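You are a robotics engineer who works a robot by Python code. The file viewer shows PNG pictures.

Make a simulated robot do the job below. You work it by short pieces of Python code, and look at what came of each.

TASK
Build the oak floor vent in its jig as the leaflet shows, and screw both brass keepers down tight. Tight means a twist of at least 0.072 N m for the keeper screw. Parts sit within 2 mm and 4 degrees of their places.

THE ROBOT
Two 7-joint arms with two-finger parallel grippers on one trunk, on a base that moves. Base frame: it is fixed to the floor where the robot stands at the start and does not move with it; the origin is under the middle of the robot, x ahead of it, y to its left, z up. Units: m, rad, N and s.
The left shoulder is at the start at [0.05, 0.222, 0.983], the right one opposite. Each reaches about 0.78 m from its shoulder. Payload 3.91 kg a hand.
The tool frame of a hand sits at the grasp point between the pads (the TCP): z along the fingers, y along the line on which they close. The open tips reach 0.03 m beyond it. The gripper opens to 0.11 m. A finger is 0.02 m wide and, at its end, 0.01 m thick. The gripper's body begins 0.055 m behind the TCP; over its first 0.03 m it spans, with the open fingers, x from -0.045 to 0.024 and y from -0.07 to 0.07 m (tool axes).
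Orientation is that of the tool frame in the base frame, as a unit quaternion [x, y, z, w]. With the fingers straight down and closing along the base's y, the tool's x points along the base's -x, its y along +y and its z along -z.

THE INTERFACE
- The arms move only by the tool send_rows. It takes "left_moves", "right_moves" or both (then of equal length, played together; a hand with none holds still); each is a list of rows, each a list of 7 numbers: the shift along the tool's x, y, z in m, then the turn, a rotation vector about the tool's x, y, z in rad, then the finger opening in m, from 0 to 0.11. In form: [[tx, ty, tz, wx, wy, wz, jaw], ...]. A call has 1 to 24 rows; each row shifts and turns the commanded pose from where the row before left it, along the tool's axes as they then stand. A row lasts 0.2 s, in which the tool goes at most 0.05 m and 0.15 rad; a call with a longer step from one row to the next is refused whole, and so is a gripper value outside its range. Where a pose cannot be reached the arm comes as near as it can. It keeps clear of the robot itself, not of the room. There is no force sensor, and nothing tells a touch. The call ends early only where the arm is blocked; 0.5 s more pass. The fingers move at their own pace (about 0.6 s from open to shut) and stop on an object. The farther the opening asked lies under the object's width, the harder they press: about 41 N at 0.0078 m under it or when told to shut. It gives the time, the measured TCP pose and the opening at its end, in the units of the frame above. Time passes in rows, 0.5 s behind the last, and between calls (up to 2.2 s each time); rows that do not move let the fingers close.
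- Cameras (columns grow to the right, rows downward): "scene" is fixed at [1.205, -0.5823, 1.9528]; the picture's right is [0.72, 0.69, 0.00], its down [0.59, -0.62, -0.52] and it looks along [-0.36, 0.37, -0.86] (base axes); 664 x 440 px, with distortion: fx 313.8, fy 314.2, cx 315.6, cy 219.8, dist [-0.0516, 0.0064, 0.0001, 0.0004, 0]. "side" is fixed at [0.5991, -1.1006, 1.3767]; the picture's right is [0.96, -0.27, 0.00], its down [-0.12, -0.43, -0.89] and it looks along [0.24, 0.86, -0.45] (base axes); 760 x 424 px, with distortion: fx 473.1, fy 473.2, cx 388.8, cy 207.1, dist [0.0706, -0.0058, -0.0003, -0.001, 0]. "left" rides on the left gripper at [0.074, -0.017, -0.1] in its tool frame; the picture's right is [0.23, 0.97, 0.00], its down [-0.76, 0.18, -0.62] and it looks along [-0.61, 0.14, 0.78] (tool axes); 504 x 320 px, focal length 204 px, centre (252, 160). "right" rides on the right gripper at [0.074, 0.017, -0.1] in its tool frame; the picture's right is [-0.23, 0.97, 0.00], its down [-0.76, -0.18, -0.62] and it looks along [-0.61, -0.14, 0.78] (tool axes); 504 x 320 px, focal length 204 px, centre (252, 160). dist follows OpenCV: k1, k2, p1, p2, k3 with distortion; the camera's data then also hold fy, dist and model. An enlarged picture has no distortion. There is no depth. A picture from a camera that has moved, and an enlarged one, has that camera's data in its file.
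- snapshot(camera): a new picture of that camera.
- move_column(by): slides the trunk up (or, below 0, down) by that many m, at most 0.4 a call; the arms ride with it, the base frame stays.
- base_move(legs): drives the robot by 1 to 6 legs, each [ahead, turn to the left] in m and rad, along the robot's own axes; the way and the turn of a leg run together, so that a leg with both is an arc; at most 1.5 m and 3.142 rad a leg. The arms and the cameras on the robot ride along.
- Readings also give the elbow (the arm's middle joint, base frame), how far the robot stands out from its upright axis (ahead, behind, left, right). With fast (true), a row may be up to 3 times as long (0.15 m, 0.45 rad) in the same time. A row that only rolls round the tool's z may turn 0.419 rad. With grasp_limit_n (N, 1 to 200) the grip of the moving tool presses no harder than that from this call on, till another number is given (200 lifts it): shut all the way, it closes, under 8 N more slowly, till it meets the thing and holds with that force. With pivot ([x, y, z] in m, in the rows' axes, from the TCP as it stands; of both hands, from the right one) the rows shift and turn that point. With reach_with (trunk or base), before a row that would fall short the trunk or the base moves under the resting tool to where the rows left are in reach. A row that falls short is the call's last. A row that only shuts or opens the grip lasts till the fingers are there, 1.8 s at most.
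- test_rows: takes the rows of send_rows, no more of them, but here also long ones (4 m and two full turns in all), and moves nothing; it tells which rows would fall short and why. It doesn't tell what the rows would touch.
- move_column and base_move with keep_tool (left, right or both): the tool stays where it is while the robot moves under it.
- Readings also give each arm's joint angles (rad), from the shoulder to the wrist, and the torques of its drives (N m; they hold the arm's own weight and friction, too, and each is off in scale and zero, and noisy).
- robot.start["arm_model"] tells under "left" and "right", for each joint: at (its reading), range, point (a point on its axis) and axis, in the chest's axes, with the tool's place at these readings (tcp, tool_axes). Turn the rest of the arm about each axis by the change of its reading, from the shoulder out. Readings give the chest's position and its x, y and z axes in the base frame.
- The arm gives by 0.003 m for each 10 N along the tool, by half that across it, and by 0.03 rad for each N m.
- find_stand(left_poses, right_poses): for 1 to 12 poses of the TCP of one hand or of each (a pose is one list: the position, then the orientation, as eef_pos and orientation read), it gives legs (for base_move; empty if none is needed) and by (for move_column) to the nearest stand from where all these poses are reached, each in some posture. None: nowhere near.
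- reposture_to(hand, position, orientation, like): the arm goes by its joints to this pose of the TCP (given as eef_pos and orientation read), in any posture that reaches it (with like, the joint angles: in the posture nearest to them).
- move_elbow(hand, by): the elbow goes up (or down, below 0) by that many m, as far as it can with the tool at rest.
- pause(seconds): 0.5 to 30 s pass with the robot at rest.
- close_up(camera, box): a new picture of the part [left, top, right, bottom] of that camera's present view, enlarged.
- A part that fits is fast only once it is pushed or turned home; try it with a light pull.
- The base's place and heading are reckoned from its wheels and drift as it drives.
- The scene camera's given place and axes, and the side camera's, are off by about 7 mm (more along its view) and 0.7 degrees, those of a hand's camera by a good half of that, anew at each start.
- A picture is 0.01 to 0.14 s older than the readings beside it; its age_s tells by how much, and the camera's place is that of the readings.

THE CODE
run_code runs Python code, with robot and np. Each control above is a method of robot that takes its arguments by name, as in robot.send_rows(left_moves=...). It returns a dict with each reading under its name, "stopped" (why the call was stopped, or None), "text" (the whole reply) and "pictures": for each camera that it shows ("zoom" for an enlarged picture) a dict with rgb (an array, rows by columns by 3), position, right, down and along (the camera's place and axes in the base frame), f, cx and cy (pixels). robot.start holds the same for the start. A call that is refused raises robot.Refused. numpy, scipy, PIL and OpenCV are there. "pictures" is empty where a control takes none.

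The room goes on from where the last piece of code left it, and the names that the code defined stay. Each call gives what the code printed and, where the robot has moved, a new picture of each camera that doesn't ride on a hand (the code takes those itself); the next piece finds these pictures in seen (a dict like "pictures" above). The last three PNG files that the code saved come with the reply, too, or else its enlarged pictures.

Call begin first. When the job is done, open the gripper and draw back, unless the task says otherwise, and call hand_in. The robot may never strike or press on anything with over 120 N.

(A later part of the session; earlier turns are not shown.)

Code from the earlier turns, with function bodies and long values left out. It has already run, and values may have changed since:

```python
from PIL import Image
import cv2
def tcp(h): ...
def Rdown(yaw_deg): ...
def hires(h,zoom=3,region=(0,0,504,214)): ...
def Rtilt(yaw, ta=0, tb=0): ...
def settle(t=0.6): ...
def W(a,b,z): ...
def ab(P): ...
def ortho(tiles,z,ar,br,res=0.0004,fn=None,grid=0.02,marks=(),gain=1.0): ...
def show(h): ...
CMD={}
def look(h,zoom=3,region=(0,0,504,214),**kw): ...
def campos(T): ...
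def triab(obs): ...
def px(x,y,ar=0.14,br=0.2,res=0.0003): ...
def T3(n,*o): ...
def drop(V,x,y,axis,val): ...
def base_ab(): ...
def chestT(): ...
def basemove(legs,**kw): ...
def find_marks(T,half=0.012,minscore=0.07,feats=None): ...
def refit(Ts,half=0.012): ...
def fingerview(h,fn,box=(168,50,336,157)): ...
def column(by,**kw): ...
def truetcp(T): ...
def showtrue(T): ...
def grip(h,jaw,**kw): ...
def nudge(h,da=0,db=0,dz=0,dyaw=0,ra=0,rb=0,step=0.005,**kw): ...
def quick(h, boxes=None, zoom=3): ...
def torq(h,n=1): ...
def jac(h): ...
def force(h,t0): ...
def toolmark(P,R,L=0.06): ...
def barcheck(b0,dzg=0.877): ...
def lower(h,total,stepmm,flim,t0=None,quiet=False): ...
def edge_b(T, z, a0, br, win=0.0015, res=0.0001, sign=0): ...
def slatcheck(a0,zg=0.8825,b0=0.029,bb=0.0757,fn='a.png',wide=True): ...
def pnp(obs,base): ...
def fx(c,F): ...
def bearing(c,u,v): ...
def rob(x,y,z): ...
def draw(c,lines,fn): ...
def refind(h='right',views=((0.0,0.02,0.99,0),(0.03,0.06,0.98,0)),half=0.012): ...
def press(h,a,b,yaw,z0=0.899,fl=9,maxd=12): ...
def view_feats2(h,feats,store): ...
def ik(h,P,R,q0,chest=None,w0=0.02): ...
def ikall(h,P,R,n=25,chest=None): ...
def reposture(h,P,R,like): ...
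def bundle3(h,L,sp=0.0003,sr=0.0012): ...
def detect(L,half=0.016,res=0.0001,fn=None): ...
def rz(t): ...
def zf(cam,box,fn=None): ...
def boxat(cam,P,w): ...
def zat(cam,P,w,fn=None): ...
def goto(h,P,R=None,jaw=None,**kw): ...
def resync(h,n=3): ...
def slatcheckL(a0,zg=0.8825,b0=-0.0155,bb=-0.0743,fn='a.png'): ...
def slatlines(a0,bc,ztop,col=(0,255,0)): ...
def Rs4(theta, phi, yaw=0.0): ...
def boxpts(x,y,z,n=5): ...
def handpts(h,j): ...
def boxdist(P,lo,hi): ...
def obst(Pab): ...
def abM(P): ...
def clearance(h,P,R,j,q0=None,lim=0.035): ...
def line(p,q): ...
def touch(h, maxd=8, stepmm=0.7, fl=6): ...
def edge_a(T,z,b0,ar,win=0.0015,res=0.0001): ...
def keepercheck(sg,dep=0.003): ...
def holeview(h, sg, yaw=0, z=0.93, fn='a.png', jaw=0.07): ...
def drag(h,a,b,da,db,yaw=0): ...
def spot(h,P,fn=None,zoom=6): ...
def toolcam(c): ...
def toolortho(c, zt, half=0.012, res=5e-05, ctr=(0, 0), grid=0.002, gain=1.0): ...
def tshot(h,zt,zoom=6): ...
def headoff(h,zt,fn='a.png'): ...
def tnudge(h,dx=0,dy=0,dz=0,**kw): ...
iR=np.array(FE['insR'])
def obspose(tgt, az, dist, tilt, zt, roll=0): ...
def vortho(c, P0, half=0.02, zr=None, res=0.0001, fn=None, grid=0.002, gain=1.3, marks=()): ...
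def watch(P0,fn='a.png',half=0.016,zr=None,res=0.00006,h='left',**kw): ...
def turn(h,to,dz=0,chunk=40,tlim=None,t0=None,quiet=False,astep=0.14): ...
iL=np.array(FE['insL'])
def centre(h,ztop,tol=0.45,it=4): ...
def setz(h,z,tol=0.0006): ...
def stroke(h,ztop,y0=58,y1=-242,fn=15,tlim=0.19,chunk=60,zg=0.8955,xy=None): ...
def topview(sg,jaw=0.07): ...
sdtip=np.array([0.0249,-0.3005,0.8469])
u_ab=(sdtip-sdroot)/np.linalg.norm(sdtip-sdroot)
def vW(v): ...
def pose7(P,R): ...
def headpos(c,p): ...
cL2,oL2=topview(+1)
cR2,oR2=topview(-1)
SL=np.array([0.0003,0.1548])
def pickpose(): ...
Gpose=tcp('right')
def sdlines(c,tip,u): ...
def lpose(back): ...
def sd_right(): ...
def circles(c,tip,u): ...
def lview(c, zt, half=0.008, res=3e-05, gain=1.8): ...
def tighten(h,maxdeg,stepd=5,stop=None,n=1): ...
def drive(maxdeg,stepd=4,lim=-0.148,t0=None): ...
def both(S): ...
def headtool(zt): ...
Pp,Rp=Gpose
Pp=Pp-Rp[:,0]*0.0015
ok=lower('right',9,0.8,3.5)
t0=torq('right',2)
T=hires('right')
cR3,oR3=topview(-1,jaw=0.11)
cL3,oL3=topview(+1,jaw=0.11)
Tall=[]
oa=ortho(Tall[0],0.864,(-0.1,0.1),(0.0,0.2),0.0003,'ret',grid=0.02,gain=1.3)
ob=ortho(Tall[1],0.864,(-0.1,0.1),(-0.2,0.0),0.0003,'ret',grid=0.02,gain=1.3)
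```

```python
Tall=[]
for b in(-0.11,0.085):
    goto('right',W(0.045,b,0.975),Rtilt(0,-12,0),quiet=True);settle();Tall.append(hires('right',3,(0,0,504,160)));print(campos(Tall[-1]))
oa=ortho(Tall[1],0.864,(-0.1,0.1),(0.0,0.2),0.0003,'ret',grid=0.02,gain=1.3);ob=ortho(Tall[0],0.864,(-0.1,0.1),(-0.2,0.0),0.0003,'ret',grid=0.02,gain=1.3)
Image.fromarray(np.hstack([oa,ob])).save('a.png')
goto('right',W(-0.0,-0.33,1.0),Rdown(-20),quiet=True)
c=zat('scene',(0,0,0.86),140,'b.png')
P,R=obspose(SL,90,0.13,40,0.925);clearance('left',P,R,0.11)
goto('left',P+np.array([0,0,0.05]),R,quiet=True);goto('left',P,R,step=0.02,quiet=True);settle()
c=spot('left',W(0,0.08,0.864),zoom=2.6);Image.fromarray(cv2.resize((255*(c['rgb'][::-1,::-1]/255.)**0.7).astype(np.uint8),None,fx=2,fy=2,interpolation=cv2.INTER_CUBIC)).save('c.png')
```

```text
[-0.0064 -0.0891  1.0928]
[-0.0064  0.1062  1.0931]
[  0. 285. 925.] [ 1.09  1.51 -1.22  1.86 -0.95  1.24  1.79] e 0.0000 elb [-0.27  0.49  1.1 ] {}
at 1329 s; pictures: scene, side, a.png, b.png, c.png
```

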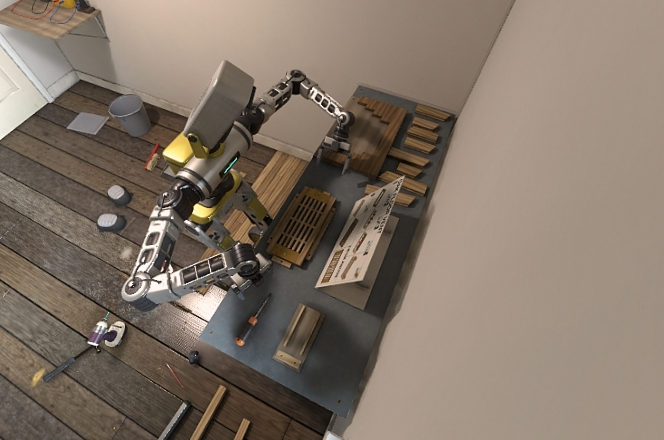

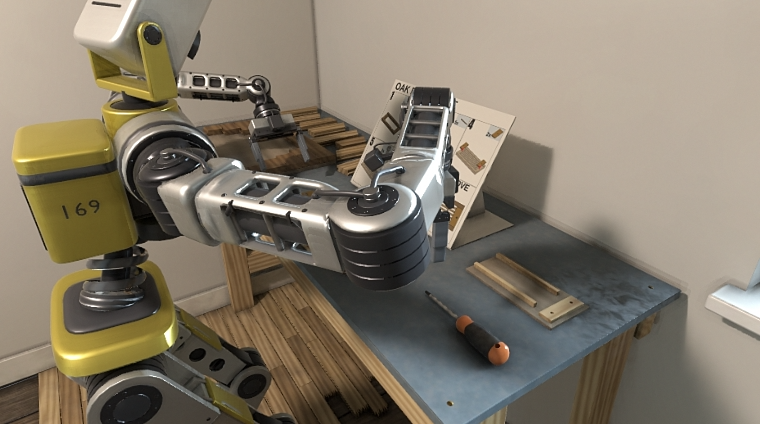

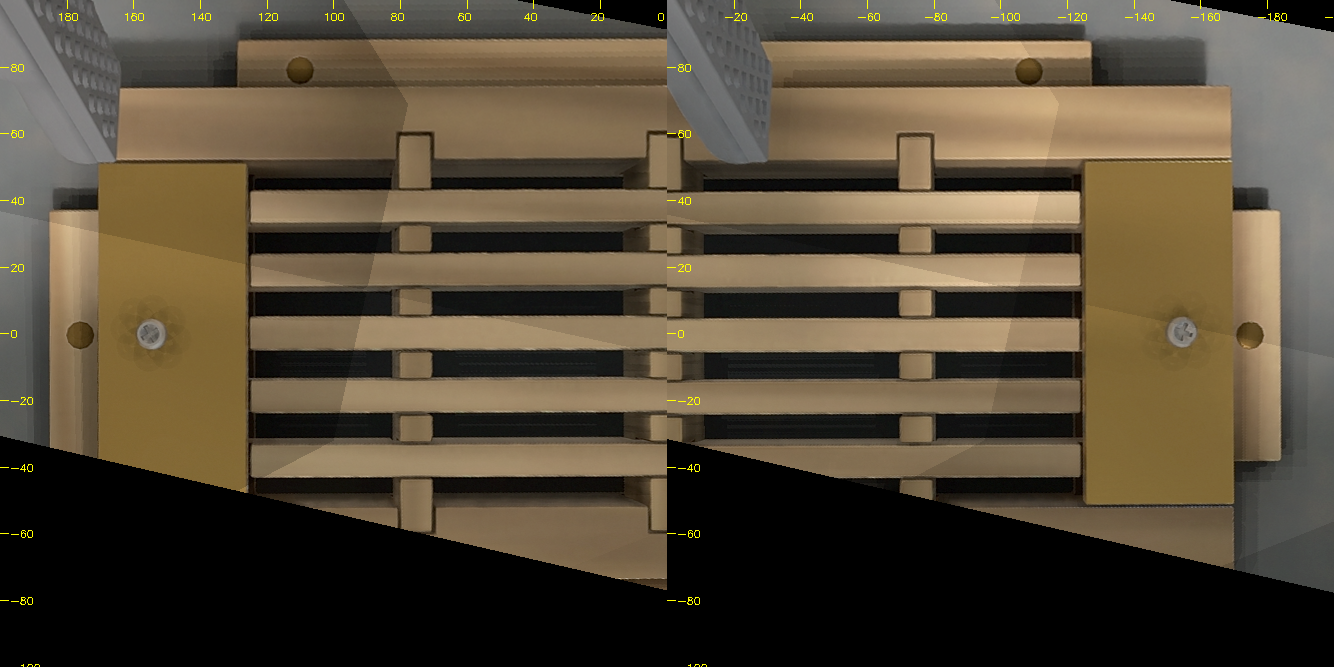

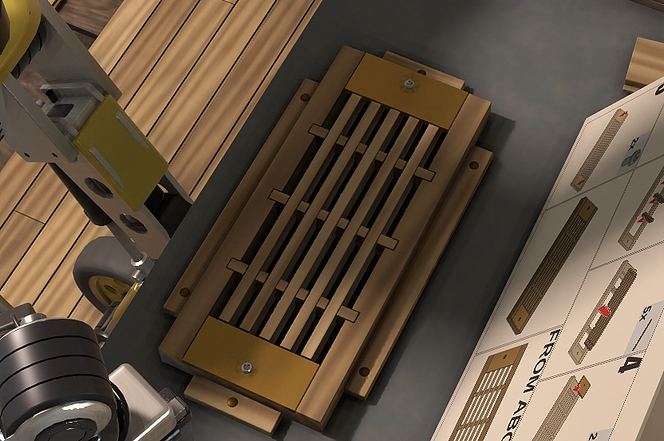

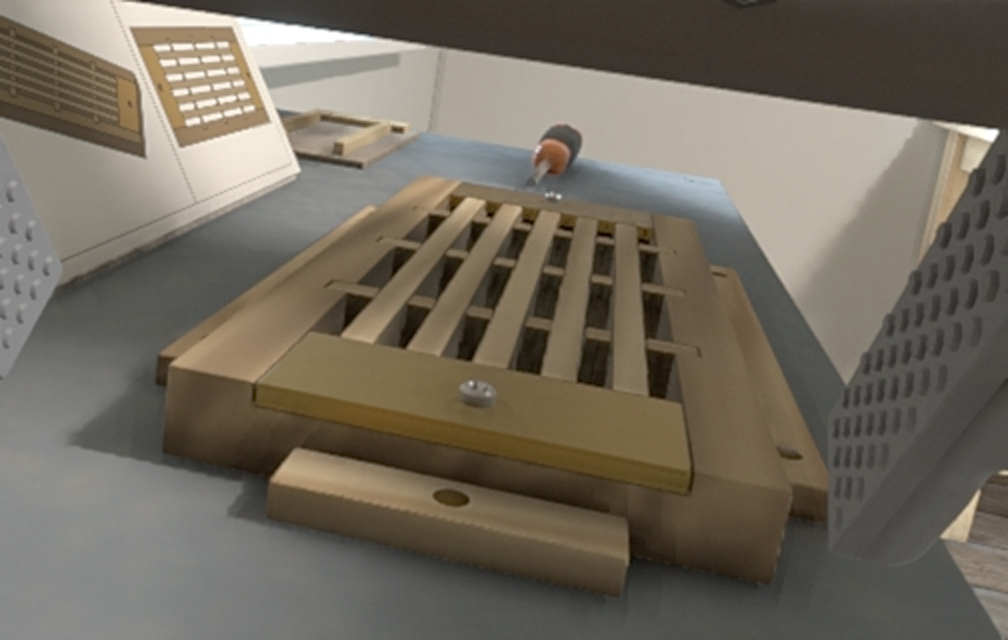

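```python
P0,R0=tcp('left');goto('left',P0+np.array([0,0,0.07]),R0,quiet=True)
goto('left',W(-0.12,0.42,1.06),Rtilt(-90,0,-15),jaw=0.11,quiet=True)
goto('right',W(-0.10,-0.46,1.06),Rdown(-40),jaw=0.11,quiet=True);settle(2)
show('left');show('right')
c=zat('side',(0.03,-0.17,0.87),300,'a.png')
```

```text
left ab [-117.9  419.9 1059.9] yaw -89.62 z-axis [-0.006 -0.26  -0.966] jaw 0.11 q [1.344, 1.913, -0.958, 1.95, -1.068, 1.866, 1.791] elb [-0.39   0.483  1.144]
right ab [-100.5 -458.  1063.4] yaw -39.77 z-axis [-0.001 -0.002 -1.   ] jaw 0.11 q [1.487, 1.653, -0.988, 2.046, -1.323, 2.009, -2.026] elb [-0.348 -0.545  1.126]
at 1337 s; pictures: scene, side, a.png
```

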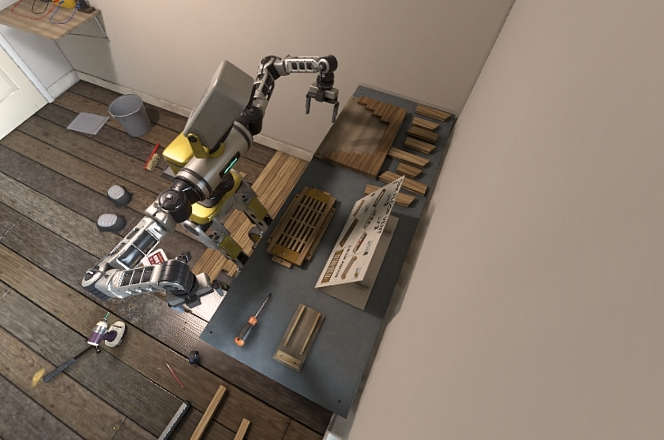

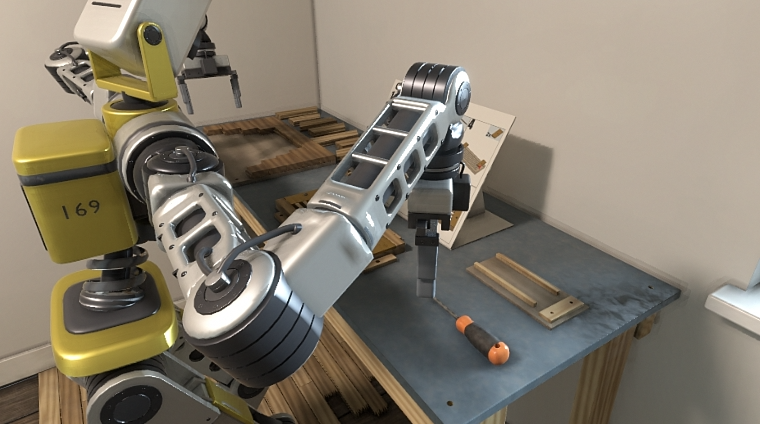

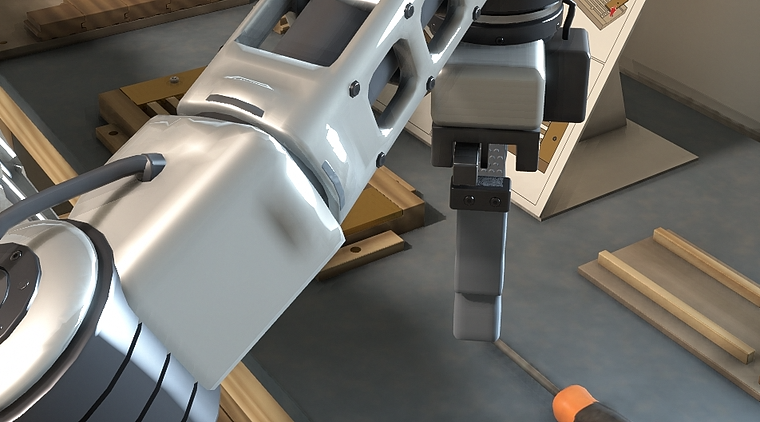

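Request:
hand_in()

```text
Handed in.
```

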